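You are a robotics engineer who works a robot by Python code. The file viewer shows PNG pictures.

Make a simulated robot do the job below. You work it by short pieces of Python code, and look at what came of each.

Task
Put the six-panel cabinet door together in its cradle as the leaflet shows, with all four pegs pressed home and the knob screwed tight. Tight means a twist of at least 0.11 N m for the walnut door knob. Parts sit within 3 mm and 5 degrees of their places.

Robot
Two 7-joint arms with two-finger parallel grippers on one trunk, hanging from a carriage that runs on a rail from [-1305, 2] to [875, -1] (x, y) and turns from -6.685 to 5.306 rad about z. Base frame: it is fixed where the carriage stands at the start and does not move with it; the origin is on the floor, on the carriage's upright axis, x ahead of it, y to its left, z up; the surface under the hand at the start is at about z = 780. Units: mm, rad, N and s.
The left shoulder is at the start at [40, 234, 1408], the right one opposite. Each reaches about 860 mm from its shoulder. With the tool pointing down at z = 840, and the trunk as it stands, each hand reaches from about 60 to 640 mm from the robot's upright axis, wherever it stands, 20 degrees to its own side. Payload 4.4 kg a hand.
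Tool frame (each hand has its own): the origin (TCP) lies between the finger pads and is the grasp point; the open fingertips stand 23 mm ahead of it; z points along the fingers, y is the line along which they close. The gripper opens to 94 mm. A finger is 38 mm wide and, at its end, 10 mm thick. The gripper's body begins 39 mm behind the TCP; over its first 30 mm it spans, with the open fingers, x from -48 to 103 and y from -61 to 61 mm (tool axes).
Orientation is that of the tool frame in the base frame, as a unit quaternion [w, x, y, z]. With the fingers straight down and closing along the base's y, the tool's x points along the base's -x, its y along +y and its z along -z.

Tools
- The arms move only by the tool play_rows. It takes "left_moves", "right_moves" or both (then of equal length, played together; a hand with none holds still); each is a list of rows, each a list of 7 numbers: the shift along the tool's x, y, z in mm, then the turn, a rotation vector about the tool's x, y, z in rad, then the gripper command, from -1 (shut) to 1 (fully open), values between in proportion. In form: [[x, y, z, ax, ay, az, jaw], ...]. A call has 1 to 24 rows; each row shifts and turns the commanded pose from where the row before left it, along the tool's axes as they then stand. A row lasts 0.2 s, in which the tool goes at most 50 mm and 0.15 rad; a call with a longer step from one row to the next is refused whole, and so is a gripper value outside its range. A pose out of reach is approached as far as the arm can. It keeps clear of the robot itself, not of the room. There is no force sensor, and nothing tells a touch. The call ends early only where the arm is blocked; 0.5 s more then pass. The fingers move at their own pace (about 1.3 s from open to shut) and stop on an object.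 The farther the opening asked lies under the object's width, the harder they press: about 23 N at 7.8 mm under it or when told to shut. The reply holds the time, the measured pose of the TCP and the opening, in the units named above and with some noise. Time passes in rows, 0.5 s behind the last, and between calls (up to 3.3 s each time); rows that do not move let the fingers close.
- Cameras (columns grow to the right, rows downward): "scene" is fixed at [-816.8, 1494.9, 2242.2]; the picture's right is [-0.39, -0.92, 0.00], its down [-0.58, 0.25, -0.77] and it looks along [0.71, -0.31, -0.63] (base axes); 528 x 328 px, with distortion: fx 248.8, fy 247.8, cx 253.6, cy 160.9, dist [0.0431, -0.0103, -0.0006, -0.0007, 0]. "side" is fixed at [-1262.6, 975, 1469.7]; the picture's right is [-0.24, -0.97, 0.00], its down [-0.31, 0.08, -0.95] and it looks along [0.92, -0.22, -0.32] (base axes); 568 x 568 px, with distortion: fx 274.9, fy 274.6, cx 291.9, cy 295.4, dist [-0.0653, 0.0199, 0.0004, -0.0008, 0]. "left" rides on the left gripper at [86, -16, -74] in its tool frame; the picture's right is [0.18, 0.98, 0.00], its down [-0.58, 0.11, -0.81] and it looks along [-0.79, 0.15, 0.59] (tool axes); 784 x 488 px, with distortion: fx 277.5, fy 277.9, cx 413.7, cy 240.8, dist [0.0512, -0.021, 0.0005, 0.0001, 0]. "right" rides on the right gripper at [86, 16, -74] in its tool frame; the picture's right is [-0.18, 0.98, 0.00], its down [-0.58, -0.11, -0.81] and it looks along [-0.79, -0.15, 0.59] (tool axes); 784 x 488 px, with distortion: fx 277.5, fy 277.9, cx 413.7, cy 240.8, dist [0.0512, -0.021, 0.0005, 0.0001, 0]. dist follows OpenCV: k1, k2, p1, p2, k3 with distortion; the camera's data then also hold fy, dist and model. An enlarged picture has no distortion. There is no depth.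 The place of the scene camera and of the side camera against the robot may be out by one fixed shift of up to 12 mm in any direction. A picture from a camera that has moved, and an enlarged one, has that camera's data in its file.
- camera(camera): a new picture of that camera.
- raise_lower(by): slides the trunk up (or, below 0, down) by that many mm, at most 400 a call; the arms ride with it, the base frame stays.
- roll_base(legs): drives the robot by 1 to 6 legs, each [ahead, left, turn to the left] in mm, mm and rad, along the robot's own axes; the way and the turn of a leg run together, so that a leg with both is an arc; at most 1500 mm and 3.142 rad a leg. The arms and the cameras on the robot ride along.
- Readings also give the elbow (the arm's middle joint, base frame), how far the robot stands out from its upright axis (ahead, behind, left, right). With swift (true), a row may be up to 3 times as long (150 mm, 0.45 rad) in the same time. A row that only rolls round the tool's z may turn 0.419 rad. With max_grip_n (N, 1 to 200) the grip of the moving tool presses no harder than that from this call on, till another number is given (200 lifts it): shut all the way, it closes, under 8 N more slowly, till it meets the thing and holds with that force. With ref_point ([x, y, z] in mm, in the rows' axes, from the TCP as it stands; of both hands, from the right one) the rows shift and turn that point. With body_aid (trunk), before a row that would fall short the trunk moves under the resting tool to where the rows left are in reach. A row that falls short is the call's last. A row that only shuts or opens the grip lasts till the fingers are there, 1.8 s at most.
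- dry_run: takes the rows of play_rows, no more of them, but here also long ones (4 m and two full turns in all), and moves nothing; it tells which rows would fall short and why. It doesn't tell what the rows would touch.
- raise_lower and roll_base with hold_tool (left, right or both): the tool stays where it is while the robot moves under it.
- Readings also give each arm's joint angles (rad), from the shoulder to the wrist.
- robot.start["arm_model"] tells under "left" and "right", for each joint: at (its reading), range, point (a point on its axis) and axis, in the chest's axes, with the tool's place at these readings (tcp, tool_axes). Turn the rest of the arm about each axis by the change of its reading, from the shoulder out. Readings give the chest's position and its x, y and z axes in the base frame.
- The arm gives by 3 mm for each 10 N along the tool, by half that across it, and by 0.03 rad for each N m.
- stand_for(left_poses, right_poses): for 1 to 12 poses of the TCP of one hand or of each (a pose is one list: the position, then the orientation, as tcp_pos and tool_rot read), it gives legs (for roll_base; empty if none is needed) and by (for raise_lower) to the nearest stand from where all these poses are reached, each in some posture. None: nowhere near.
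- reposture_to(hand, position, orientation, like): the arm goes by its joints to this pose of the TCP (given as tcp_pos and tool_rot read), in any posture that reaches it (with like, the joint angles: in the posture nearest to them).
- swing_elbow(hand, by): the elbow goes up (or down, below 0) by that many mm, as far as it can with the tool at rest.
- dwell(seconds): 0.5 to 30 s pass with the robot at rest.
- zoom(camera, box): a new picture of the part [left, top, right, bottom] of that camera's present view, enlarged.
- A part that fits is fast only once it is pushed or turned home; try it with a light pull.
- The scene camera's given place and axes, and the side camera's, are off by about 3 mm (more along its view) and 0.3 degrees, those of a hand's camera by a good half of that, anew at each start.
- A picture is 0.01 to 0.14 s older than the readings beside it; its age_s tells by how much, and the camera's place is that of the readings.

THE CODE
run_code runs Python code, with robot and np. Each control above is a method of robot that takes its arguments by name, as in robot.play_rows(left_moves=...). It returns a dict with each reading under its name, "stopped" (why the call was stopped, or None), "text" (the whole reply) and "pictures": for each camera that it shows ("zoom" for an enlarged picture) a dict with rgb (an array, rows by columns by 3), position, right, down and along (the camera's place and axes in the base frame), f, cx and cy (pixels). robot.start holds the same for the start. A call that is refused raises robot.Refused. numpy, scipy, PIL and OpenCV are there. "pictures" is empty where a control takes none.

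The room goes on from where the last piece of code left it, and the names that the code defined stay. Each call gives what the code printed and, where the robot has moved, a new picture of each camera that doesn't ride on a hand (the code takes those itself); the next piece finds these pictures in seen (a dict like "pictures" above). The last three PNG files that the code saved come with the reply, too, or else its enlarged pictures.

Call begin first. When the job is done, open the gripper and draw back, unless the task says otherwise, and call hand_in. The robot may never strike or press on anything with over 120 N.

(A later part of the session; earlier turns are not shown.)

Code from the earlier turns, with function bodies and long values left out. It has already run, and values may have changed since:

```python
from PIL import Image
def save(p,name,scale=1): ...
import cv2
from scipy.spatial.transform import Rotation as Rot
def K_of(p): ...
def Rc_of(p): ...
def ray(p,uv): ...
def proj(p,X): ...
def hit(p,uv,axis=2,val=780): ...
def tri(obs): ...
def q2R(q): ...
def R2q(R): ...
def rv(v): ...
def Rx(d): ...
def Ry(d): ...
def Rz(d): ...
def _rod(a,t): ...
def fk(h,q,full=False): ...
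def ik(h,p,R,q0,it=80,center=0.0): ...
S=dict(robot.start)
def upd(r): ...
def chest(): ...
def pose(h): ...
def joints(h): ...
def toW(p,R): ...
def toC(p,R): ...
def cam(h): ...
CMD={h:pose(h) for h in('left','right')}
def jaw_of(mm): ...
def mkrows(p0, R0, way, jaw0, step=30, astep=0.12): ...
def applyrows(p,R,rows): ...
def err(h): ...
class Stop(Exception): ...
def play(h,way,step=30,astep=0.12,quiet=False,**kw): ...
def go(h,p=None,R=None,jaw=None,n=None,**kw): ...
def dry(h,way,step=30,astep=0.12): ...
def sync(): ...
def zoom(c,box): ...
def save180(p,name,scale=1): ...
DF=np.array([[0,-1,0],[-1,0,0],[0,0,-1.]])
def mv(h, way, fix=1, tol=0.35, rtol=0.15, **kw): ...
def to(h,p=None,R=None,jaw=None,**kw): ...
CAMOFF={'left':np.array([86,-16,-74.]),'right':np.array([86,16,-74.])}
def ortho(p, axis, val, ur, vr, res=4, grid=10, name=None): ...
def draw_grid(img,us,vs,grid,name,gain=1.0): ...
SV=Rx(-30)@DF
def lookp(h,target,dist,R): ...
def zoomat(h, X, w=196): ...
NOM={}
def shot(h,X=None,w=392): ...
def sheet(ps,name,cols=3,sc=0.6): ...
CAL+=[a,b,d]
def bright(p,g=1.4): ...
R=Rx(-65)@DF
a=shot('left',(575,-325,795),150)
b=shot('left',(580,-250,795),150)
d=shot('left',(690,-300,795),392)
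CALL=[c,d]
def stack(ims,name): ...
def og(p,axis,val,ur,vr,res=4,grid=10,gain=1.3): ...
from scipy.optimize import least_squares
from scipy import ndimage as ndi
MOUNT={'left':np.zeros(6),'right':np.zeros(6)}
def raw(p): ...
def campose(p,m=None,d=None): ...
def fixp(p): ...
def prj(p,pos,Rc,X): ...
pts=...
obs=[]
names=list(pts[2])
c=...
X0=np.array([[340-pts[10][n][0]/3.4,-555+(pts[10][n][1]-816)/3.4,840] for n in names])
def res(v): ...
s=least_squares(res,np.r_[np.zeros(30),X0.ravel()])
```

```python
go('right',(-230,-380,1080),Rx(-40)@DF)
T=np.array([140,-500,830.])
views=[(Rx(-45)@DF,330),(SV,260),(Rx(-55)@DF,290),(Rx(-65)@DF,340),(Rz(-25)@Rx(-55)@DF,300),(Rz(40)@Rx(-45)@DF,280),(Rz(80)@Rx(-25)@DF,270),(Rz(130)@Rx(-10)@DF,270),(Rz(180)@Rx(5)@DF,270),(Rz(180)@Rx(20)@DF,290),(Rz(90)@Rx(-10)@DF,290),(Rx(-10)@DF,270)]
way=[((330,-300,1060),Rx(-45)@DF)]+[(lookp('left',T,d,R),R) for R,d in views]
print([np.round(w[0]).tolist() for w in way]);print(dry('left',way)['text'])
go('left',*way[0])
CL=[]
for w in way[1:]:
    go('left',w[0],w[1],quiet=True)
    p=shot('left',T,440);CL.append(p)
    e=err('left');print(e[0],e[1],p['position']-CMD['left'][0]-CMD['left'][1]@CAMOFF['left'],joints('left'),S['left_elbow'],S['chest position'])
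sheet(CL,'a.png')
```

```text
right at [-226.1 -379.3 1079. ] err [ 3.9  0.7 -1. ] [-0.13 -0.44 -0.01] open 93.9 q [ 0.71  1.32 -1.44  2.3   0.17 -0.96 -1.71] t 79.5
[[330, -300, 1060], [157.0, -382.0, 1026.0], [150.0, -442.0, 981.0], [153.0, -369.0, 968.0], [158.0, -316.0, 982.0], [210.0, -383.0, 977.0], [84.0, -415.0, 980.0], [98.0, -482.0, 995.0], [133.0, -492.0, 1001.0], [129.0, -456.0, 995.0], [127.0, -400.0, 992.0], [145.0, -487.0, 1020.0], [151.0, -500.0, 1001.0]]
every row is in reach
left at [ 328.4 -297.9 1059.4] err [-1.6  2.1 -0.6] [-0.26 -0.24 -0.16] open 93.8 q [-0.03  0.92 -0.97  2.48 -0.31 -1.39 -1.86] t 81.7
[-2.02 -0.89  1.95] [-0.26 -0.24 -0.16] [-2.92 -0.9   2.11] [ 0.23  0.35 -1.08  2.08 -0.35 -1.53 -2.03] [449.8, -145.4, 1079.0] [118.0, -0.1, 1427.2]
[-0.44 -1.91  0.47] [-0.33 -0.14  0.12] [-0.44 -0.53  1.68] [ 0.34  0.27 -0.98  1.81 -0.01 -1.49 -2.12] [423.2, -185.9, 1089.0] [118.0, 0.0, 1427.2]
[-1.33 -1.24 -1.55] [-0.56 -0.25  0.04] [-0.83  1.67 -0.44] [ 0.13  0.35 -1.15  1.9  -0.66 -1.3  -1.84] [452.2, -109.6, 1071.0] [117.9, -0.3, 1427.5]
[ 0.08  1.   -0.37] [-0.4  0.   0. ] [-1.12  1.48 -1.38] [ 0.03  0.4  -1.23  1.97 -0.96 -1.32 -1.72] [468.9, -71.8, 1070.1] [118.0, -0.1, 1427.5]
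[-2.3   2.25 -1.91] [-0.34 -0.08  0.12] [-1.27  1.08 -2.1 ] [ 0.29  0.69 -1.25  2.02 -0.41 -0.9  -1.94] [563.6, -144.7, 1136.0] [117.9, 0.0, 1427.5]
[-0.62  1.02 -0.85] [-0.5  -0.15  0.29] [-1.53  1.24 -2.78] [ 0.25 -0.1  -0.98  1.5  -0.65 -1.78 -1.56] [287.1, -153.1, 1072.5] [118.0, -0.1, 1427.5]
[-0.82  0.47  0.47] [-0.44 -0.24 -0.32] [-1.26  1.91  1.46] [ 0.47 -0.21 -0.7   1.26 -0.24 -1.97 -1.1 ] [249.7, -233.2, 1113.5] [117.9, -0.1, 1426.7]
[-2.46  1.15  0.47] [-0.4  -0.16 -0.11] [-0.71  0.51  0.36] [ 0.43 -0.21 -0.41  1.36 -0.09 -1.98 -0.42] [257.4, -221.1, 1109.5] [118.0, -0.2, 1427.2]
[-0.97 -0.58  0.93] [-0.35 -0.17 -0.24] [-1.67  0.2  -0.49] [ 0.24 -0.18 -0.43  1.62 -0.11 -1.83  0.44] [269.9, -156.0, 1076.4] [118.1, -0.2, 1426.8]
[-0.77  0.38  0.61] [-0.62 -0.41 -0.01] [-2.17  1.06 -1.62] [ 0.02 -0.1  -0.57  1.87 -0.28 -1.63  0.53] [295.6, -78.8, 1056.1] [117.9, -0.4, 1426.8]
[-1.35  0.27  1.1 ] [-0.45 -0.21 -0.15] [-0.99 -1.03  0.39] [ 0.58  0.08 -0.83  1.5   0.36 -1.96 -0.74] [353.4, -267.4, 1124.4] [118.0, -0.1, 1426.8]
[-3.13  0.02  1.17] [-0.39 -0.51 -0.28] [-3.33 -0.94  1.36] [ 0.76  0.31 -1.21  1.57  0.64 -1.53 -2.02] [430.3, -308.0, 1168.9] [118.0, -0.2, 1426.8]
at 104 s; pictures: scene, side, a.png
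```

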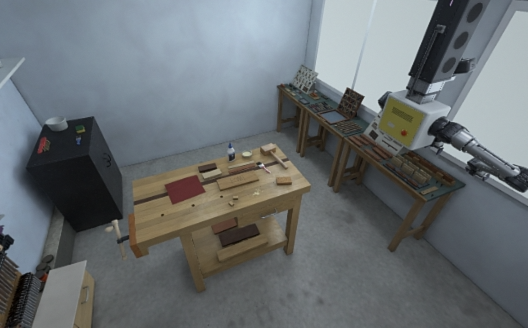

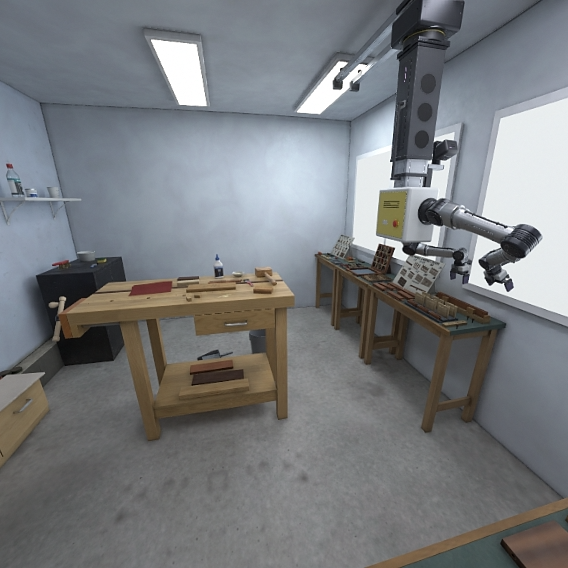

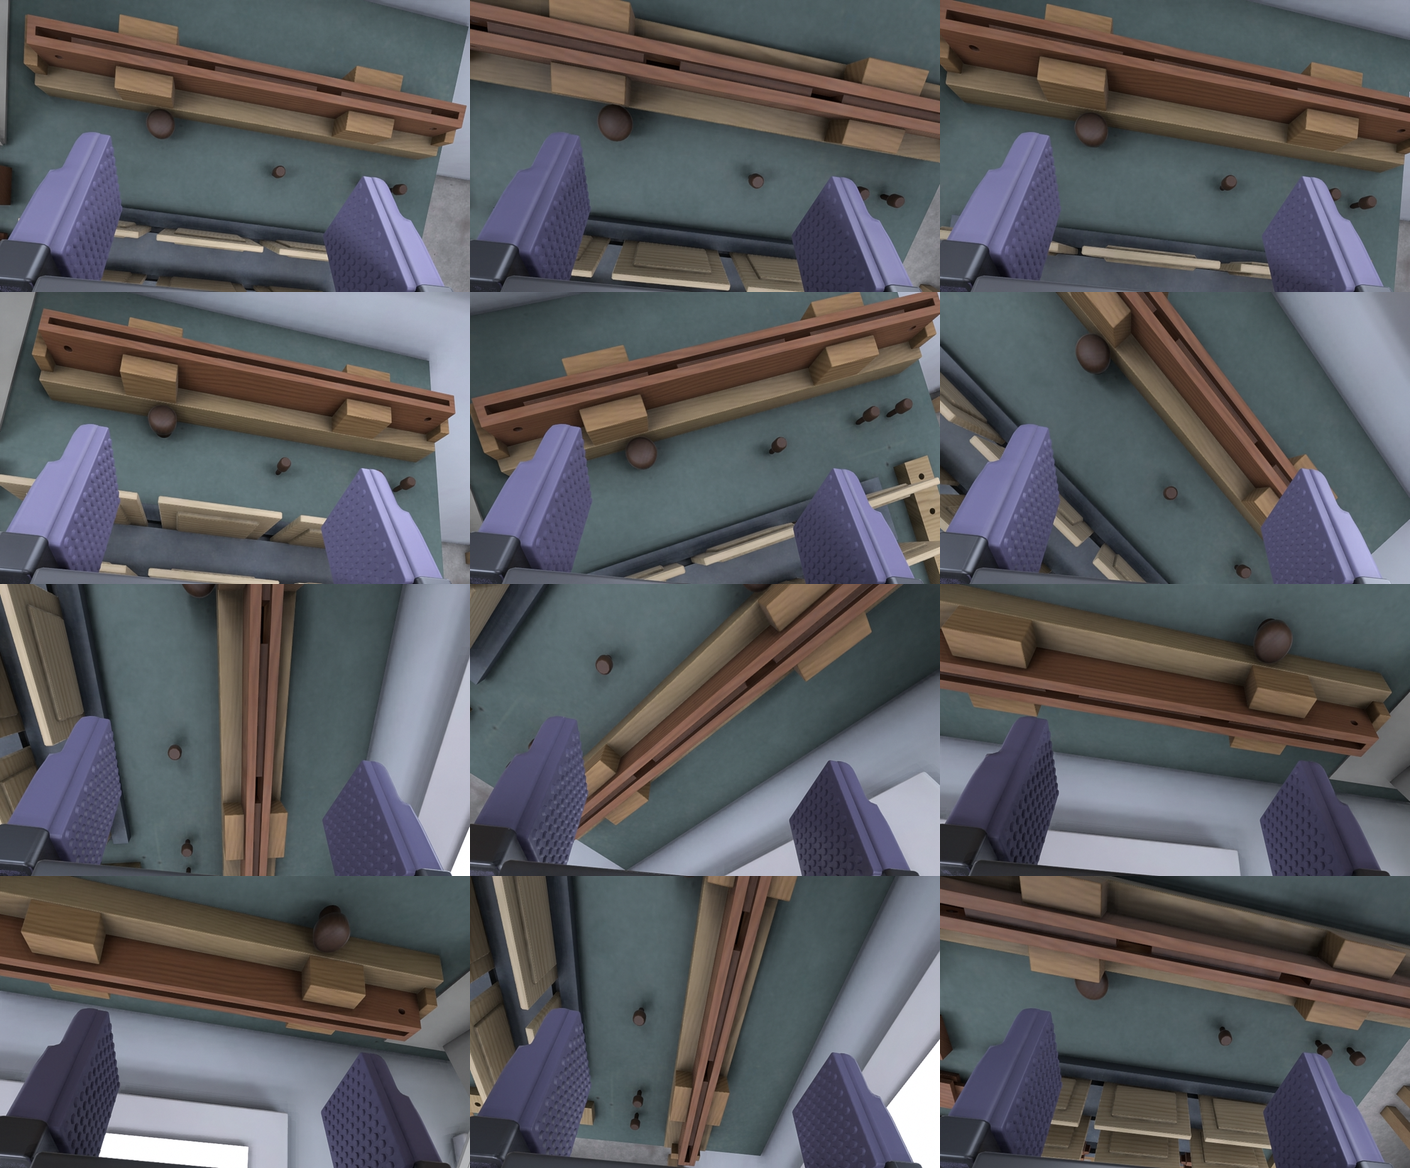

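```python
def handmask(p):
    if 'mask' in p: return p['mask']
    im=cv2.GaussianBlur(p['rgb'],(0,0),1.5).astype(int);R_,G_,B_=im[...,0],im[...,1],im[...,2]
    m=(B_>G_*1.18+3)&(B_>R_*1.08)&(R_>G_*0.93)
    m=ndi.binary_opening(m,iterations=2)
    h=p.get('hand')
    if h:
        N=NOM[h];vv,uu=np.mgrid[:m.shape[0],:m.shape[1]];U=(uu-p['cx'])/p['f']*N['f']+N['cx'];V=(vv-p['cy'])/p['f']*N['f']+N['cy']
        if h=='left': m|=(V>257+(U-240)*0.085)&(U>170)&(U<650)
        else: m|=(V>261-(U-580)*0.085)&(U>195)&(U<645)
    p['mask']=ndi.binary_dilation(m,iterations=5);return p['mask']
def occl(o,X,boxes,eps=0.35):
    oc=np.zeros(len(X),bool)
    for Rb,tb,lo,hi in boxes:
        ob=(o-tb)@Rb;d=(X-tb)@Rb-ob;d=np.where(abs(d)<1e-9,1e-9,d)
        t0=(np.array(lo)+eps-ob)/d;t1=(np.array(hi)-eps-ob)/d
        tn=np.minimum(t0,t1).max(1);tf=np.maximum(t0,t1).min(1)
        oc|=(tn<tf)&(tn<1)&(tf>0)
    return oc
def detect(p,E,boxes,smm,chunk=22,minmag=2.0):
    pos,Rc,_,_=campose(p);m=handmask(p);H,W=m.shape
    if 'fl' not in p: p['fl']=cv2.GaussianBlur((255*(p['rgb']/255.)**0.7).astype(np.float32),(0,0),0.7)
    uv,z=prj(p,pos,Rc,E);I=[];Tt=[];Hl=[]
    for i in range(len(E)):
        if z[i].min()<15:
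            if z[i].max()<15: continue
        L=np.linalg.norm(E[i,1]-E[i,0]);zz=max(60,z[i].mean());Lp=np.linalg.norm(uv[i,1]-uv[i,0]) if z[i].min()>15 else L*p['f']/zz
        if Lp<7: continue
        n=int(np.clip(round(Lp/chunk),1,120));mg=min(0.2,1.0/L+0.0)
        t=mg+(1-2*mg)*(np.arange(n)+.5)/n;I+=[i]*n;Tt+=list(t);Hl+=[(1-2*mg)/n/2]*n
    if not I: return None
    I=np.array(I);Tt=np.array(Tt);Hl=np.array(Hl);D=E[I,1]-E[I,0];X=E[I,0]+Tt[:,None]*D
    ok=np.ones(len(I),bool);ends=[]
    for s_ in(-1,0,1):
        Y=X+s_*Hl[:,None]*D;u,zz=prj(p,pos,Rc,Y);ends.append(u)
        ins=(u[:,0]>4)&(u[:,0]<W-5)&(u[:,1]>4)&(u[:,1]<H-5)&(zz>15);ui=np.clip(u.round().astype(int),0,[W-1,H-1])
        ok&=ins&~m[ui[:,1],ui[:,0]]&~occl(pos,Y,boxes)
    out=[];c,zc=prj(p,pos,Rc,X)
    for k in np.where(ok)[0]:
        a=(ends[2][k]-ends[0][k])/2;la=np.linalg.norm(a)
        if la<2: continue
        n=np.array([-a[1],a[0]])/la;sp=float(np.clip(smm*p['f']/zc[k],2.0,45));ss=np.arange(-np.ceil(sp)-2,np.ceil(sp)+2.1,0.5)
        G=c[k]+np.linspace(-1,1,int(min(25,max(3,2*la))))[:,None,None]*a+ss[None,:,None]*n
        pr_=cv2.remap(p['fl'],G[...,0].astype(np.float32),G[...,1].astype(np.float32),cv2.INTER_LINEAR,borderMode=cv2.BORDER_REPLICATE).mean(0)
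        g=np.linalg.norm(ndi.gaussian_filter1d(pr_,1.2,axis=0,order=1),axis=1)*2
        pk=np.where((g[1:-1]>g[:-2])&(g[1:-1]>=g[2:])&(abs(ss[1:-1])<=sp)&(g[1:-1]>minmag))[0]+1
        if not len(pk): continue
        j=pk[np.argmax(np.sqrt(g[pk])*np.exp(-0.5*(ss[pk]/(sp*0.7))**2))]
        s_=ss[j]+0.5*0.5*(g[j-1]-g[j+1])/(g[j-1]-2*g[j]+g[j+1])
        out.append([I[k],Tt[k],*(c[k]+s_*n),*n,np.hypot(0.5,0.18*p['f']/zc[k]),zc[k]/p['f']])
    return np.array(out) if out else None
def fit(pics,model,P,free,sched=(3,2,1.2,0.8,0.6),mounts=(),posefree=True,sig=(.65,.65,.65,.15,.15,.15),verbose=True,minmag=2.0,wt=0.5):
    # free: dict name->prior sigma
    P=dict(P);P0=dict(P);names=list(free);[raw(p) for p in pics]
    sids=list(dict.fromkeys(p['sid'] for p in pics)) if posefree else []
    nP=len(names);nM=6*len(mounts)
    d0={p['sid']:p.get('d',np.zeros(6)) for p in pics}
    v=np.r_[[P[n] for n in names],np.concatenate([MOUNT[h] for h in mounts]+[[]]),np.concatenate([d0[s_] for s_ in sids]+[[]])]
    def unp(v):
        Q=dict(P);Q.update(zip(names,v[:nP]));M=dict(MOUNT);M.update({h:v[nP+6*i:nP+6*i+6] for i,h in enumerate(mounts)})
        Dd=dict(d0);Dd.update({s_:v[nP+nM+6*i:nP+nM+6*i+6] for i,s_ in enumerate(sids)});return Q,M,Dd
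    def rp(p,O,E,M,Dd):
        pos,Rc,_,_=campose(p,M[p['hand']],Dd[p['sid']]);I=O[:,0].astype(int)
        u,_=prj(p,pos,Rc,E[I,0]+O[:,1:2]*(E[I,1]-E[I,0]));return ((u-O[:,2:4])*O[:,4:6]).sum(1)/O[:,6]
    pm=np.r_[[P0[n] for n in names],np.zeros(nM),np.zeros(6*len(sids))]
    ps=np.r_[[free[n] for n in names],[3,3,3,.4,.4,.4]*len(mounts),list(sig)*len(sids)]
    for smm in sched:
        Q,M,Dd=unp(v);E,B=model(Q);OB=[detect(p,E,B,smm,minmag=minmag) for p in pics]
        for it in range(4):
            Q,M,Dd=unp(v);E,_=model(Q);Es=[]
            for n in names:
                Q2=dict(Q);Q2[n]+=1e-3;Es.append(model(Q2)[0])
            Hh=np.diag(1/ps**2);gq=(v-pm)/ps**2;allr=[]
            for p,O in zip(pics,OB):
                if O is None: allr.append(np.zeros(0));continue
                r0=rp(p,O,E,M,Dd);J=np.zeros((len(r0),len(v)));allr.append(r0*O[:,6]*O[:,7])
                for i in range(nP): J[:,i]=(rp(p,O,Es[i],M,Dd)-r0)/1e-3
                cols=[]
                if p['hand'] in mounts: cols+=list(nP+6*list(mounts).index(p['hand'])+np.arange(6))
                if posefree: cols+=list(nP+nM+6*sids.index(p['sid'])+np.arange(6))
                for i in cols:
                    v2=v.copy();v2[i]+=1e-3;_,M2,D2=unp(v2);J[:,i]=(rp(p,O,E,M2,D2)-r0)/1e-3
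                cs=np.maximum(1.0,smm*0.45/(O[:,6]*O[:,7]));w=wt/(1+(r0/cs)**2)/cs**2
                Hh+=J.T@(J*w[:,None]);gq+=J.T@(w*r0)
            v=v-np.linalg.solve(Hh,gq)
        Q,M,Dd=unp(v)
        for h in mounts: MOUNT[h]=M[h].copy()
        for p in pics: p['d']=Dd[p['sid']].copy();fixp(p)
    for p,O in zip(pics,OB): p['obs']=O
    sd=np.sqrt(np.diag(np.linalg.inv(Hh)))
    if verbose:
        print('n',[len(a) for a in allr],'med mm',[round(float(np.median(abs(a))),2) if len(a) else None for a in allr])
        print({n:'%.2f±%.2f'%(Q[n],sd[i]) for i,n in enumerate(names)})
    return Q
def overlay(p,model,P,gain=1.3):
    E,B=model(P);pos,Rc,_,_=campose(p);im=np.ascontiguousarray(bright(p,gain))
    for e in E:
        n=max(3,int(np.linalg.norm(e[1]-e[0])/1.0));X=e[0]+np.linspace(0,1,n)[:,None]*(e[1]-e[0]);u,z=prj(p,pos,Rc,X);ok=~occl(pos,X,B)&(z>15)&(abs(u).max(1)<2000)
        for a in u[ok]: cv2.circle(im,tuple((a*16).round().astype(int).tolist()),8,(0,255,0),-1,cv2.LINE_AA,4)
    if p.get('obs') is not None:
        for o in p['obs']: cv2.circle(im,tuple((o[2:4]*16).round().astype(int).tolist()),20,(255,0,0),-1,cv2.LINE_AA,4)
    return im
def boxE(lo,hi,skip=''):
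    # edges of a box; skip: 'b' bottom edges, 'v' vertical, 't' top
    E=[]
    for a in range(3):
        b,c=[(1,2),(0,2),(0,1)][a]
        for i in(0,1):
            for j in(0,1):
                if a==2 and 'v' in skip: continue
                if a<2 and ((j==0 and 'b' in skip) or (j==1 and 't' in skip)): continue
                p0=np.array(lo,float);p0[b]=(lo,hi)[i][b];p0[c]=(lo,hi)[j][c];p1=p0.copy();p1[a]=hi[a];E.append([p0,p1])
    return E
def place(E,B,R,t):
    t=np.array(t,float);return list(np.array(E,float)@R.T+t),[(R,t,lo,hi) for lo,hi in B]
def cradle(P):
    L,T,Hh=P['L']/2,P['T']/2,P['H'];g=P['G']/2;E=[];B=[]
    def bx(lo,hi,skip): E.extend(boxE(lo,hi,skip));B.append((lo,hi))
    E+=boxE((-L,-T,-Hh),(L,T,0));B+=[((-L,-T,-Hh),(L,-g,0)),((-L,g,-Hh),(L,T,0)),((-L,-T,-Hh),(L,T,-P['D']))]
    E+=boxE((-P['GL'],-g,0),(P['GL'],g,0),'bv')
    for x in(P['m0'],P['m1'],P['m2']):
        for s_ in(-1,1): E.append([(s_*x,-g,-P['D']),(s_*x,g,-P['D'])])
    for sx in(-1,1):
        for sy in(-1,1):
            xs=sorted([P['cx']+sx*P['c0'],P['cx']+sx*P['c1']]);ys=sorted([P['cy']+sy*P['c2'],P['cy']+sy*P['c3']])
            bx((xs[0],ys[0],-Hh),(xs[1],ys[1],-P['cz']),'b')
        xs=sorted([P['cx']+sx*P['e0'],P['cx']+sx*P['e1']]);bx((xs[0],-P['ey'],-Hh),(xs[1],P['ey'],-P['ez']),'b')
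    bx((-P['bx'],-P['by'],-Hh-P['bz']),(P['bx'],P['by'],-Hh),'')
    E,B=place(E,B,Rz(P['yaw']),(P['x'],P['y'],P['z']));return np.array(E),B
PC=dict(x=113.5,y=-516.3,z=851,yaw=0.15,L=402,T=22,H=40,G=6.8,GL=195,D=8,m0=49,m1=73,m2=170,cx=0,cy=0,c0=84.5,c1=133.5,c2=11.5,c3=29.3,cz=9,e0=201.5,e1=211.5,ey=20,ez=20,bx=212,by=30,bz=28)
for p in CAL: fixp(p)
sheet([overlay(CAL[i],cradle,PC) for i in (2,7,10,13)],'a.png',2,1)
```

```text
at 104 s; pictures: a.png
```

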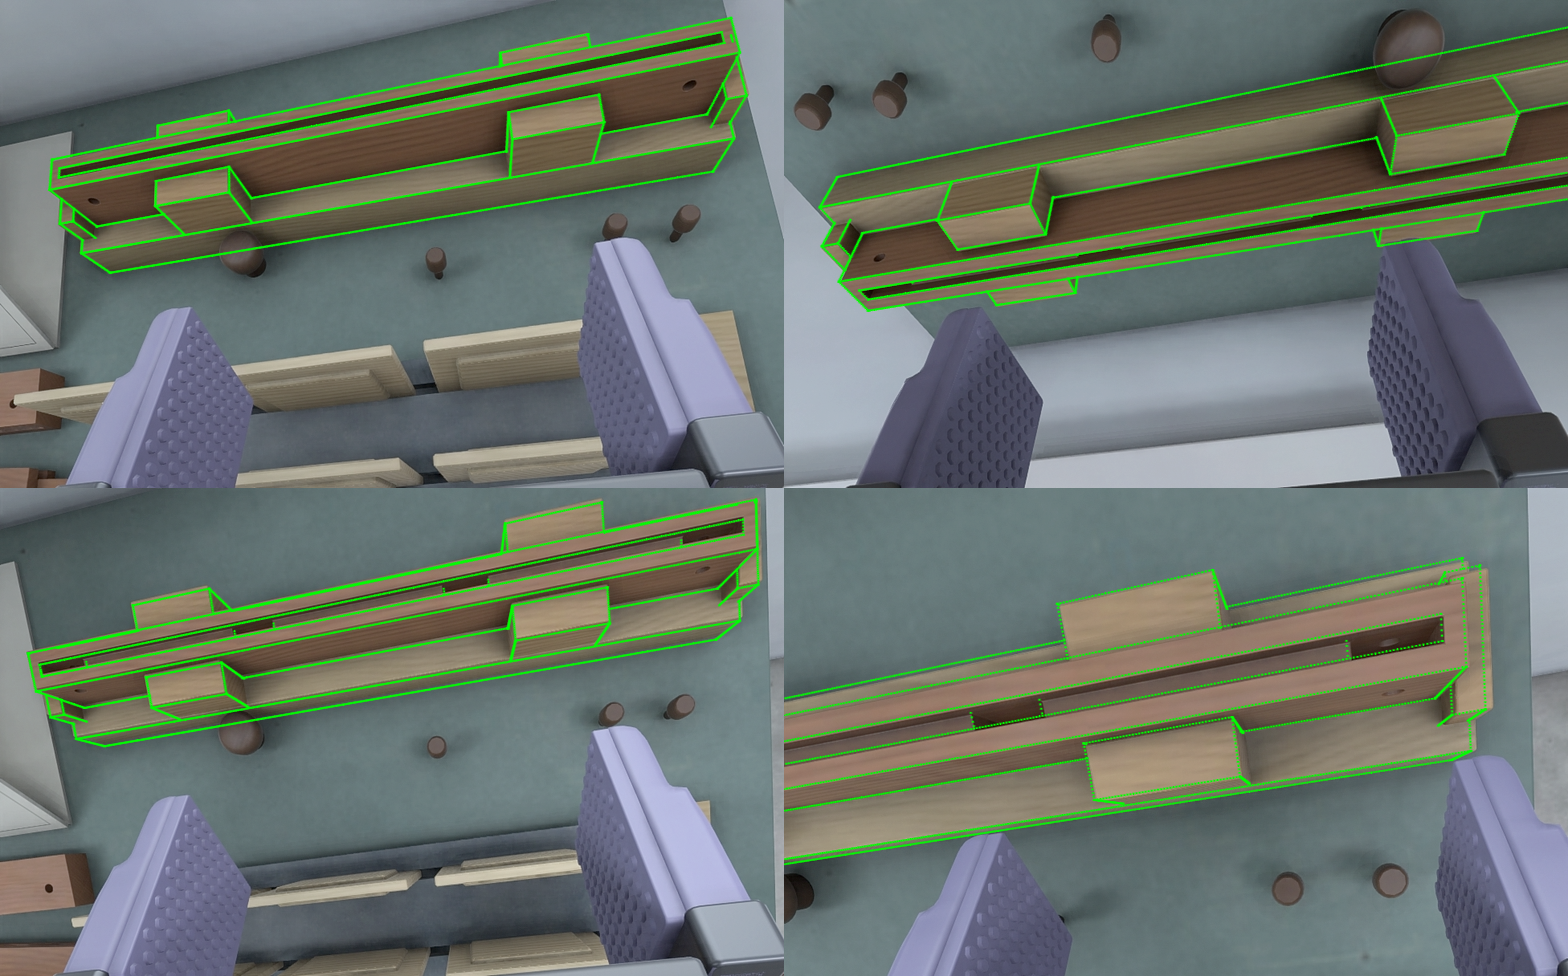

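```python
import time
t0=time.time()
PC.update(e1=213.5,bx=213.5)
free={k:3 for k in PC};free['yaw']=0.5
PC=fit(CAL,cradle,PC,free,sched=(2.5,1.8,1.2,0.8),mounts=('right',));print(MOUNT,time.time()-t0)
for p in CL: fixp(raw(p))
sheet([overlay(CL[i],cradle,PC) for i in (0,3,6,8)],'a.png',2,1)
```

```text
n [292, 280, 259, 269, 144, 215, 246, 273, 276, 272, 295, 168, 213, 254] med mm [0.06, 0.06, 0.12, 0.06, 0.05, 0.06, 0.06, 0.07, 0.08, 0.11, 0.07, 0.05, 0.07, 0.07]
{'x': '113.83±0.32', 'y': '-516.60±0.33', 'z': '849.85±0.72', 'yaw': '-0.02±0.13', 'L': '403.95±1.26', 'T': '21.53±0.08', 'H': '39.93±0.15', 'G': '6.95±0.04', 'GL': '195.73±0.63', 'D': '6.61±0.45', 'm0': '48.60±0.24', 'm1': '73.47±0.30', 'm2': '170.87±0.63', 'cx': '0.07±0.12', 'cy': '0.02±0.05', 'c0': '84.63±0.27', 'c1': '133.84±0.42', 'c2': '11.72±0.07', 'c3': '29.52±0.10', 'cz': '8.05±0.12', 'e0': '203.12±0.66', 'e1': '214.03±0.68', 'ey': '19.54±0.11', 'ez': '20.15±0.26', 'bx': '213.71±0.68', 'by': '29.70±0.10', 'bz': '29.11±0.16'}
{'left': array([0., 0., 0., 0., 0., 0.]), 'right': array([ 4.21,  1.25, -0.31, -0.1 ,  0.06, -0.04])} 6.834885120391846
at 104 s; pictures: a.png
```

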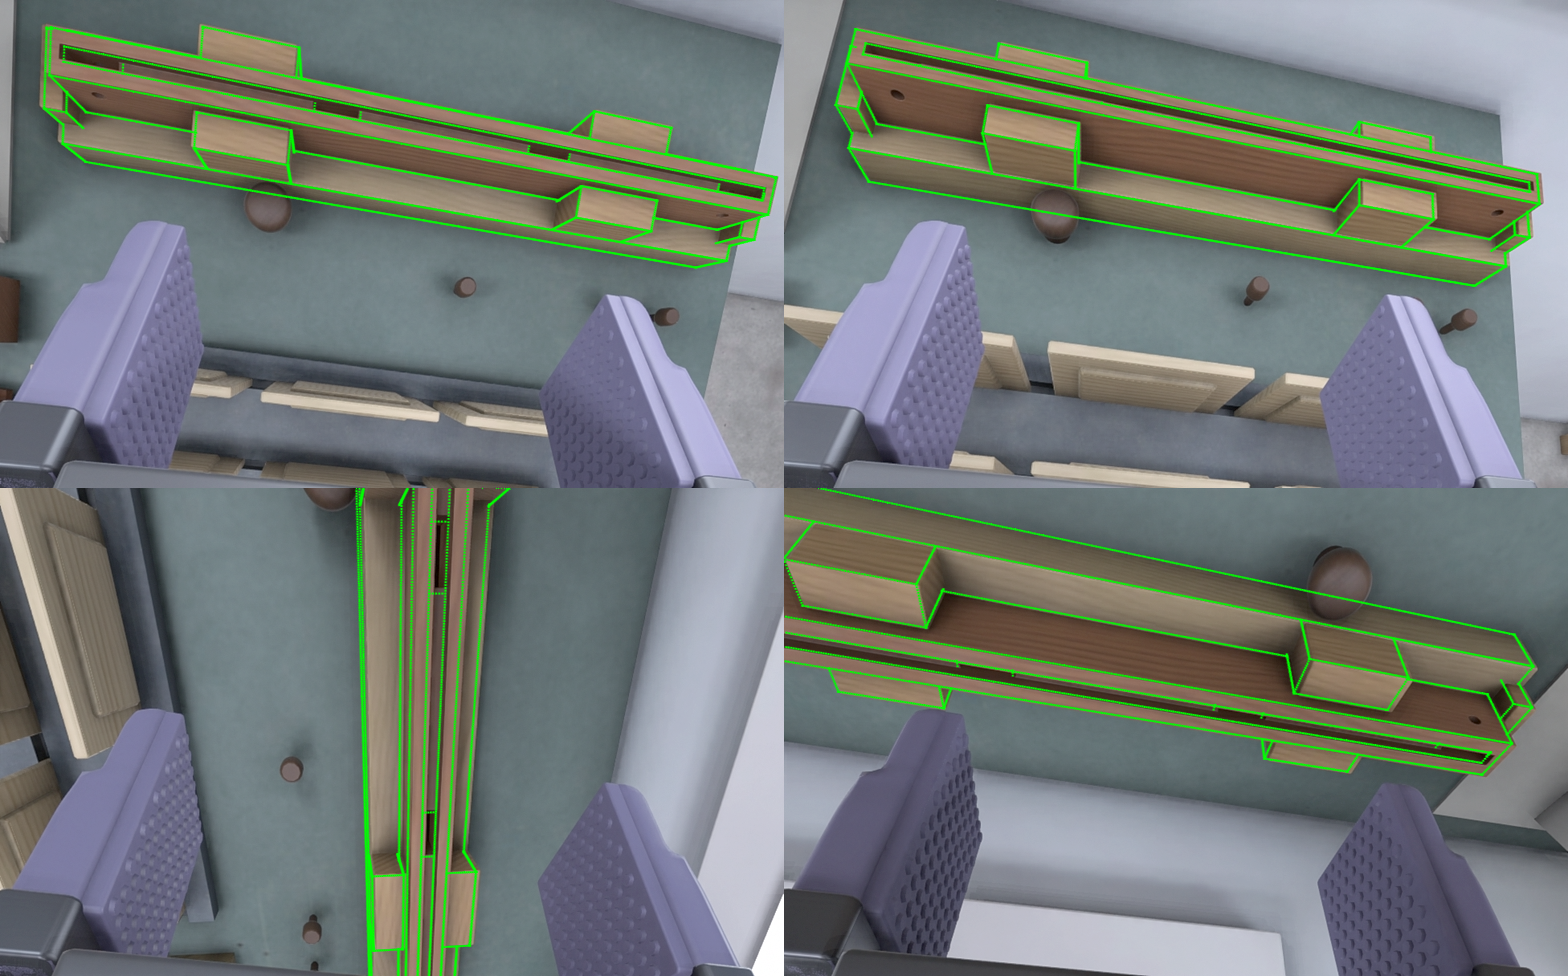

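```python
fit(CL,cradle,PC,{},sched=(3,2.2,1.5,1),mounts=('left',))
PC=fit(CAL+CL,cradle,PC,free,sched=(1.5,1.0,0.7),mounts=('right','left'));print(MOUNT)
for ps in (CAL,CL):
    A=[]
    for p in ps:
        a=np.r_[p['tcpe']-p['cmd'][0],np.degrees(Rot.from_matrix(p['Rte']@p['cmd'][1].T).as_rotvec()),p['tcpe']-p['tcp'],p['tcpe']-(p['pos0']-p['Rt0']@CAMOFF[p['hand']]),p['d'][3:]];A.append(a);print(a)
    print('sd',np.std(A,0));print('mean',np.mean(A,0))
```

```text
n [297, 302, 287, 260, 271, 149, 213, 223, 279, 264, 260, 280] med mm [0.09, 0.09, 0.08, 0.14, 0.07, 0.05, 0.07, 0.05, 0.09, 0.15, 0.08, 0.11]
{}
n [292, 281, 260, 269, 144, 214, 246, 273, 275, 272, 296, 169, 213, 255, 295, 302, 287, 260, 271, 148, 211, 223, 280, 264, 259, 275] med mm [0.06, 0.05, 0.11, 0.05, 0.06, 0.07, 0.06, 0.06, 0.08, 0.11, 0.07, 0.04, 0.07, 0.08, 0.07, 0.08, 0.07, 0.12, 0.05, 0.06, 0.07, 0.06, 0.07, 0.13, 0.08, 0.1]
{'x': '114.26±0.20', 'y': '-517.03±0.23', 'z': '849.61±0.48', 'yaw': '-0.09±0.08', 'L': '405.45±1.06', 'T': '21.63±0.06', 'H': '40.12±0.12', 'G': '6.95±0.03', 'GL': '196.41±0.52', 'D': '6.81±0.30', 'm0': '48.84±0.18', 'm1': '73.77±0.23', 'm2': '171.50±0.51', 'cx': '0.01±0.06', 'cy': '0.03±0.03', 'c0': '84.94±0.22', 'c1': '134.36±0.35', 'c2': '11.71±0.05', 'c3': '29.63±0.08', 'cz': '8.07±0.07', 'e0': '203.69±0.55', 'e1': '214.74±0.57', 'ey': '19.65±0.09', 'ez': '20.19±0.18', 'bx': '214.45±0.57', 'by': '29.82±0.08', 'bz': '29.13±0.11'}
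{'left': array([-0.5 , -1.19,  1.2 ,  0.04, -0.1 ,  0.02]), 'right': array([ 4.56,  1.14, -0.85, -0.13,  0.04,  0.02])}
[ 0.09 -0.78  1.51 -0.09  0.2  -0.03 -0.74 -0.27  0.34  0.   -0.65 -0.77  0.01  0.06 -0.02]
[ 0.41 -1.59  0.16 -0.2  -0.22  0.04  0.08  0.35  1.3   0.09 -0.11 -0.63  0.07  0.03  0.07]
[ 0.81 -0.47 -0.75 -0.11 -0.33  0.24 -0.11  0.52 -0.38  0.13 -1.19 -0.16  0.07  0.   -0.01]
[ 2.1  -3.44 -1.14  0.18 -0.07  0.01 -1.02  0.59  0.41  0.38 -1.18 -0.53  0.04  0.03 -0.22]
[ 0.35 -1.24  1.15  0.07 -0.46 -0.21  0.79 -0.74  0.65  0.4   0.04 -0.28  0.03 -0.04  0.07]
[ 2.27 -0.76  0.75 -0.16 -0.44 -0.06  0.07  0.73  0.28  0.16 -1.41  0.23 -0.01  0.01 -0.02]
[ 1.92 -1.35  1.26 -0.21 -0.33 -0.03 -0.04  0.7   1.19  0.65 -1.02 -0.43  0.05  0.    0.02]
[ 0.51 -1.48  1.49 -0.01 -0.02 -0.03  0.35  1.    0.66  1.25 -0.86 -0.55  0.19  0.    0.05]
[ 1.14 -2.57  0.15 -0.11 -0.1   0.07 -0.41  1.06  0.64 -0.26 -0.44 -1.03  0.02  0.1   0.07]
[ 0.26 -1.84  1.29 -0.38 -0.01 -0.29  0.92 -0.09  0.73 -0.3   0.53  0.28 -0.11 -0.02 -0.1 ]
[ 0.95 -1.94  0.87 -0.   -0.55  0.17  0.13  1.55 -0.17  0.32 -1.18 -0.46  0.24  0.02  0.06]
[ 1.5  -1.6  -0.37 -0.12 -0.62  0.02 -0.25 -0.17 -0.27  0.78 -0.55 -0.31 -0.05 -0.18  0.04]
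[ 1.5  -1.6  -0.37 -0.12 -0.62  0.02 -0.25 -0.17 -0.27  0.78 -0.55 -0.31 -0.05 -0.18  0.04]
[ 1.5  -1.6  -0.37 -0.12 -0.62  0.02 -0.25 -0.17 -0.27  0.78 -0.55 -0.31 -0.05 -0.18  0.04]
sd [0.69 0.72 0.86 0.13 0.26 0.13 0.5  0.62 0.53 0.42 0.52 0.34 0.09 0.09 0.08]
mean [ 1.09 -1.59  0.4  -0.1  -0.3  -0.   -0.05  0.35  0.34  0.37 -0.65 -0.38  0.03 -0.02  0.01]
[-3.25 -1.35  1.57 -0.14 -0.19 -0.27 -1.23 -0.46 -0.38 -0.97 -0.23 -0.44 -0.01  0.12 -0.08]
[-0.64 -1.64  0.81 -0.35 -0.08 -0.24 -0.2   0.27  0.34 -0.49 -0.52 -0.63 -0.01  0.   -0.03]
[-1.05  0.43 -1.05 -0.38 -0.39 -0.13  0.28  1.66  0.49 -1.   -0.17 -0.62  0.18  0.01 -0.03]
[ 0.02  0.93 -0.28 -0.41 -0.13 -0.03 -0.07 -0.08  0.09  0.94  0.35  0.88  0.06 -0.04 -0.07]
[-1.17  0.4  -1.31 -0.46 -0.14 -0.12  1.13 -1.85  0.6   0.03  0.08  0.77 -0.06 -0.11 -0.05]
[-1.5   0.79 -1.87 -0.42 -0.2   0.07 -0.89 -0.23 -1.02 -0.59  0.57  0.97  0.07  0.1  -0.1 ]
[-1.5   0.74  0.78 -0.52 -0.19 -0.29 -0.68  0.28  0.31 -0.74 -0.4  -0.51  0.    0.1  -0.09]
[-1.19  0.85  0.62 -0.41 -0.2  -0.18  1.27 -0.3   0.14 -0.5   0.94 -0.14  0.08 -0.06  0.01]
[-1.35 -0.41  0.41 -0.24 -0.29 -0.36 -0.39  0.17 -0.53  0.56 -0.01  0.12  0.19 -0.01 -0.01]
[-1.74  0.55  0.05 -0.45 -0.61 -0.13 -0.97  0.17 -0.56  0.15 -0.08  0.41  0.14 -0.   -0.06]
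[-0.69  0.16  0.82 -0.39 -0.2  -0.07  0.66 -0.11 -0.28  0.03  1.56  0.59  0.11  0.04  0.25]
[-2.53 -0.09  0.29 -0.43 -0.55 -0.24  0.6  -0.11 -0.89 -0.36  1.35 -0.46 -0.03 -0.15  0.19]
sd [0.82 0.81 0.97 0.1  0.16 0.12 0.8  0.75 0.52 0.57 0.65 0.59 0.08 0.08 0.11]
mean [-1.38  0.11  0.07 -0.38 -0.27 -0.17 -0.04 -0.05 -0.14 -0.24  0.28  0.08  0.06  0.   -0.01]
at 104 s; pictures: none, as the robot has not moved
```

```python
go('left',(200,-400,1020),DF,jaw=-0.5)
R=Rz(90)@Rx(-110)@DF
pR=lookp('right',(200,-400,1070),330,R);print(pR)
way=[((-150,-400,1050),Rz(50)@Rx(-70)@DF),(pR,R)]
print(dry('right',way)['text'])
play('right',way)
a=fixp(shot('right',(200,-400,1080),392))
og(a,0,200,(-540,-300),(980,1230),4).save('a.png')
go('left',(200,-400,1020),Rz(90)@DF)
b=fixp(shot('right',(200,-400,1080),392))
og(b,0,200,(-520,-280),(980,1230),4).save('b.png')
```

```text
left at [ 199.9 -400.6 1021.6] err [-0.1 -0.6  1.6] [-0.65 -0.16 -0.32] open 23.6 q [ 0.66  0.5  -1.19  1.92  0.79 -1.7  -1.91] t 105.3
[ -27.87 -416.92 1046.18]
every row is in reach
right at [ -26.1 -419.7 1046.2] err [ 1.77 -2.78  0.02] [-0.19  0.05  0.13] open 93.9 q [ 0.2   0.45 -0.53  1.35 -0.64  1.35 -1.93] t 109.4
left at [ 198.3 -398.6 1019.9] err [-1.7  1.4 -0.1] [-0.23 -0.23 -0.11] open 23.6 q [ 0.43  0.37 -0.88  1.91  0.58 -1.87 -0.56] t 112.7
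at 113 s; pictures: scene, side, a.png, b.png
```

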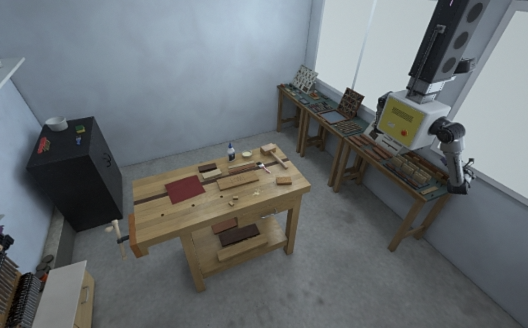

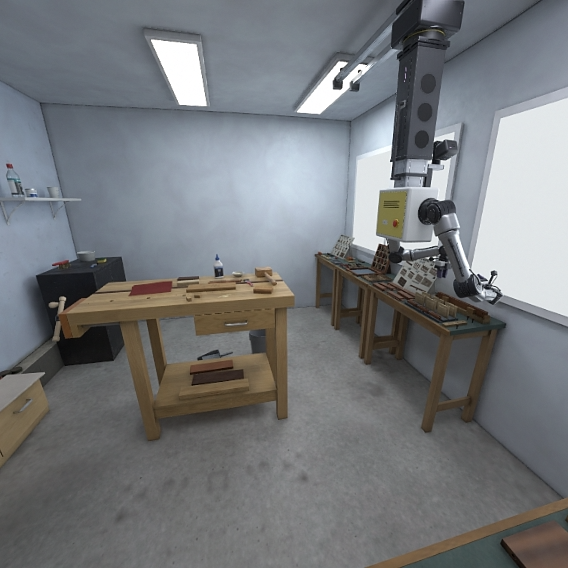

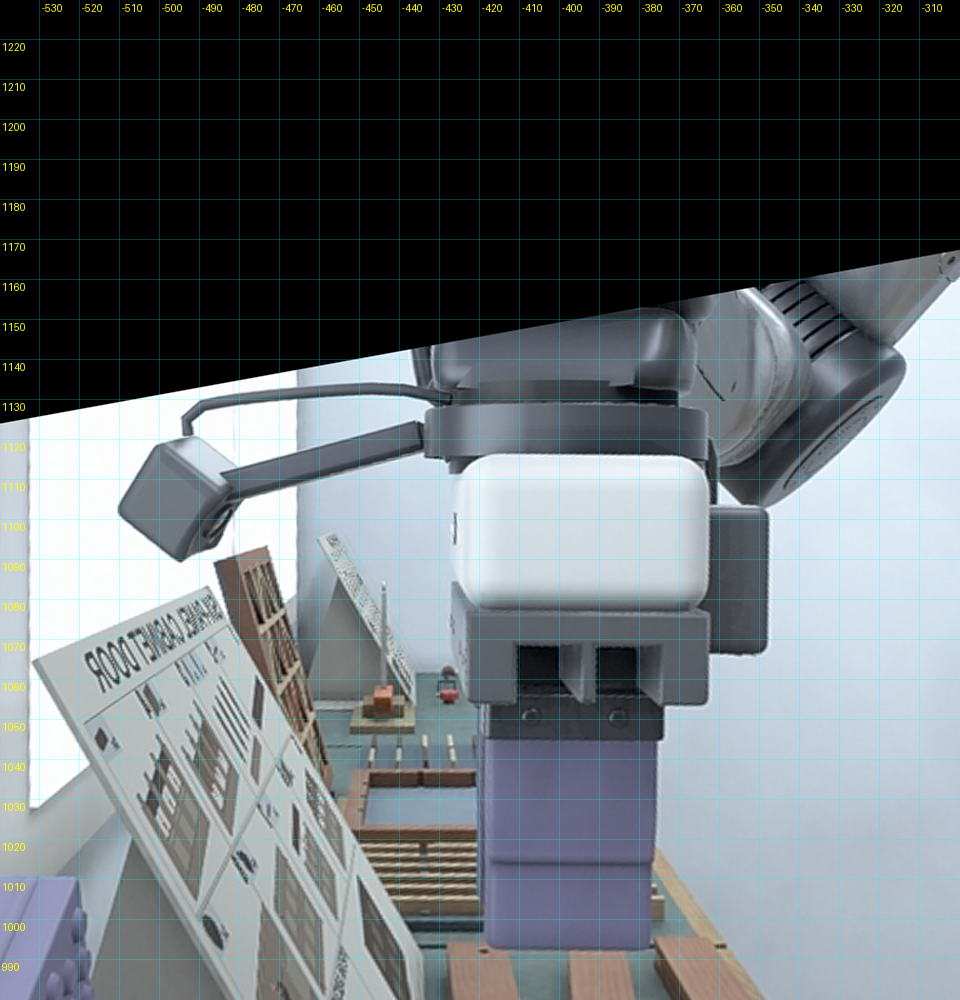

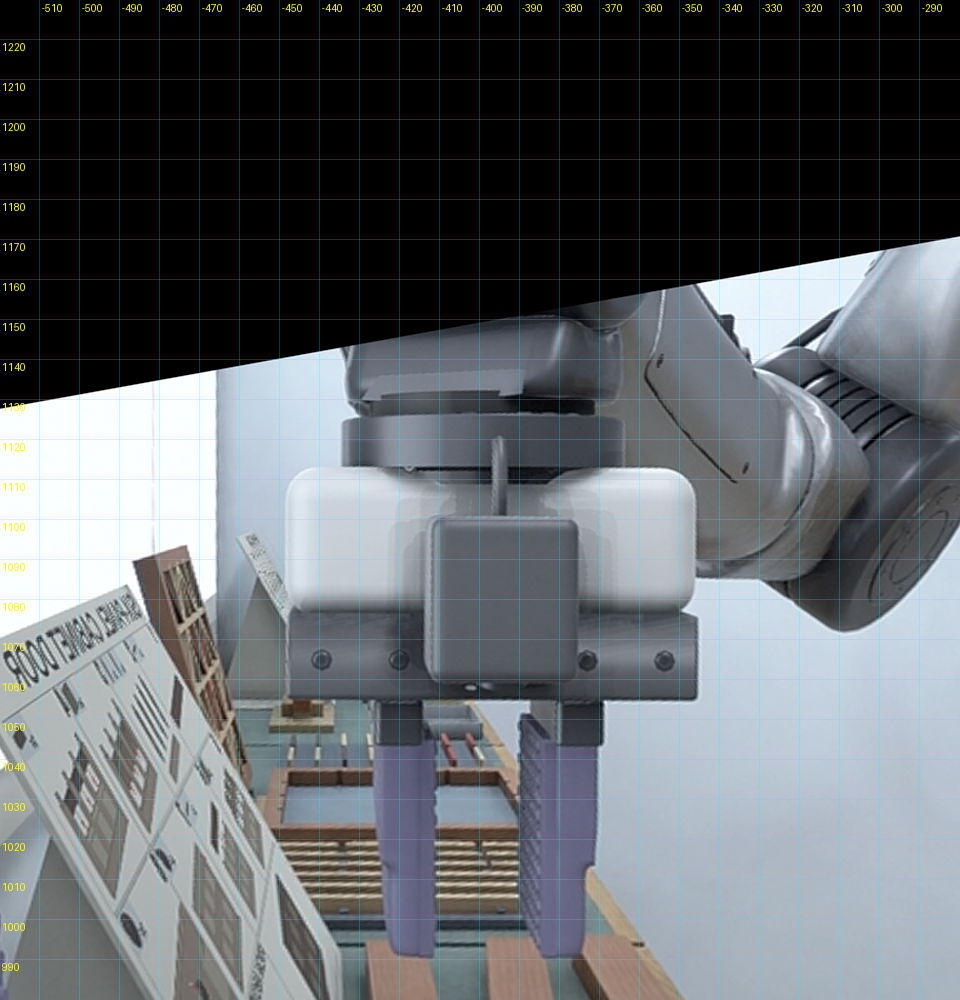

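```python
go('right',(-120,-380,1060),Rz(30)@Rx(-50)@DF,quiet=True)
play('left',[((330,-330,1050),Rz(30)@DF,1.0),((450,-290,1000),SV)],quiet=True)
RP=[]
for Tg,R,d in [((450,-310,800),SV,290),((690,-310,800),SV,290),((690,-300,800),Rx(-60)@DF,300),((450,-300,800),Rx(-60)@DF,300),((570,-330,800),Rz(60)@Rx(-30)@DF,300)]:
    go('left',lookp('left',Tg,d,R),R)
    RP.append(fixp(shot('left',Tg,420)))
sheet(RP,'a.png',3,0.65)
KP=[]
for Tg,R,d in [((130,-300,830),SV,330),((130,-300,830),Rx(-65)@DF,330),((-20,-300,830),Rx(-55)@DF,280),((-20,-330,830),Rz(45)@Rx(-45)@DF,280)]:
    go('right',lookp('right',Tg,d,R),R)
    KP.append(fixp(shot('right',Tg,440)))
sheet(KP,'b.png',2,1)
```

```text
left at [ 462.  -247.7  980.2] err [-0.93  2.37 -0.39] [-0.25 -0.1  -0.06] open 93.5 q [ 0.04  1.34 -1.21  2.29 -0.16 -0.95 -1.54] t 120.6
left at [ 698.7 -249.2  981.9] err [-4.23  0.87  1.31] [-0.1  -0.1  -0.06] open 93.5 q [ 0.03  1.66 -1.27  1.83 -0.81 -0.27 -0.74] t 123.5
left at [ 701.1 -152.5  935.8] err [-2.83 -0.33  1.16] [-0.38 -0.43  0.06] open 93.5 q [-0.12  1.42 -1.55  1.57 -1.48 -1.16 -0.17] t 125.1
left at [ 462.2 -154.5  934.8] err [-1.73 -2.33  0.16] [-0.34 -0.33 -0.09] open 93.5 q [-0.12  1.17 -1.53  2.02 -1.23 -1.3  -0.9 ] t 127.3
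left at [ 521.7 -290.8  991.7] err [-2.69 -3.21  1.19] [-0.36 -0.28 -0.31] open 93.5 q [ 0.19  1.24 -1.1   2.21  0.25 -1.46 -0.89] t 129.8
right at [ 114.6 -241.4 1051.5] err [ 1.52 -4.43  1.23] [-0.18 -0.25  0.32] open 93.9 q [ 0.69  0.26 -1.77  2.28  0.12 -1.97 -1.35] t 132.3
right at [ 113.9 -124.8  973.9] err [ 0.82 -2.77 -0.39] [-0.45 -0.04 -0.07] open 93.9 q [ 0.27  0.23 -2.07  1.92 -0.97 -2.   -1.38] t 133.9
right at [ -30.8 -175.   959. ] err [ 1.13 -0.74 -0.68] [-0.16 -0.22  0.11] open 93.9 q [ 0.2   0.73 -1.79  2.16 -0.9  -1.59 -1.37] t 136.0
right at [-100.9 -269.2  980.6] err [-0.82 -2.4   1.05] [-0.01 -0.47  0.01] open 93.9 q [ 0.77  1.13 -1.97  2.21 -0.47 -0.59 -1.76] t 137.9
at 138 s; pictures: scene, side, a.png, b.png
```

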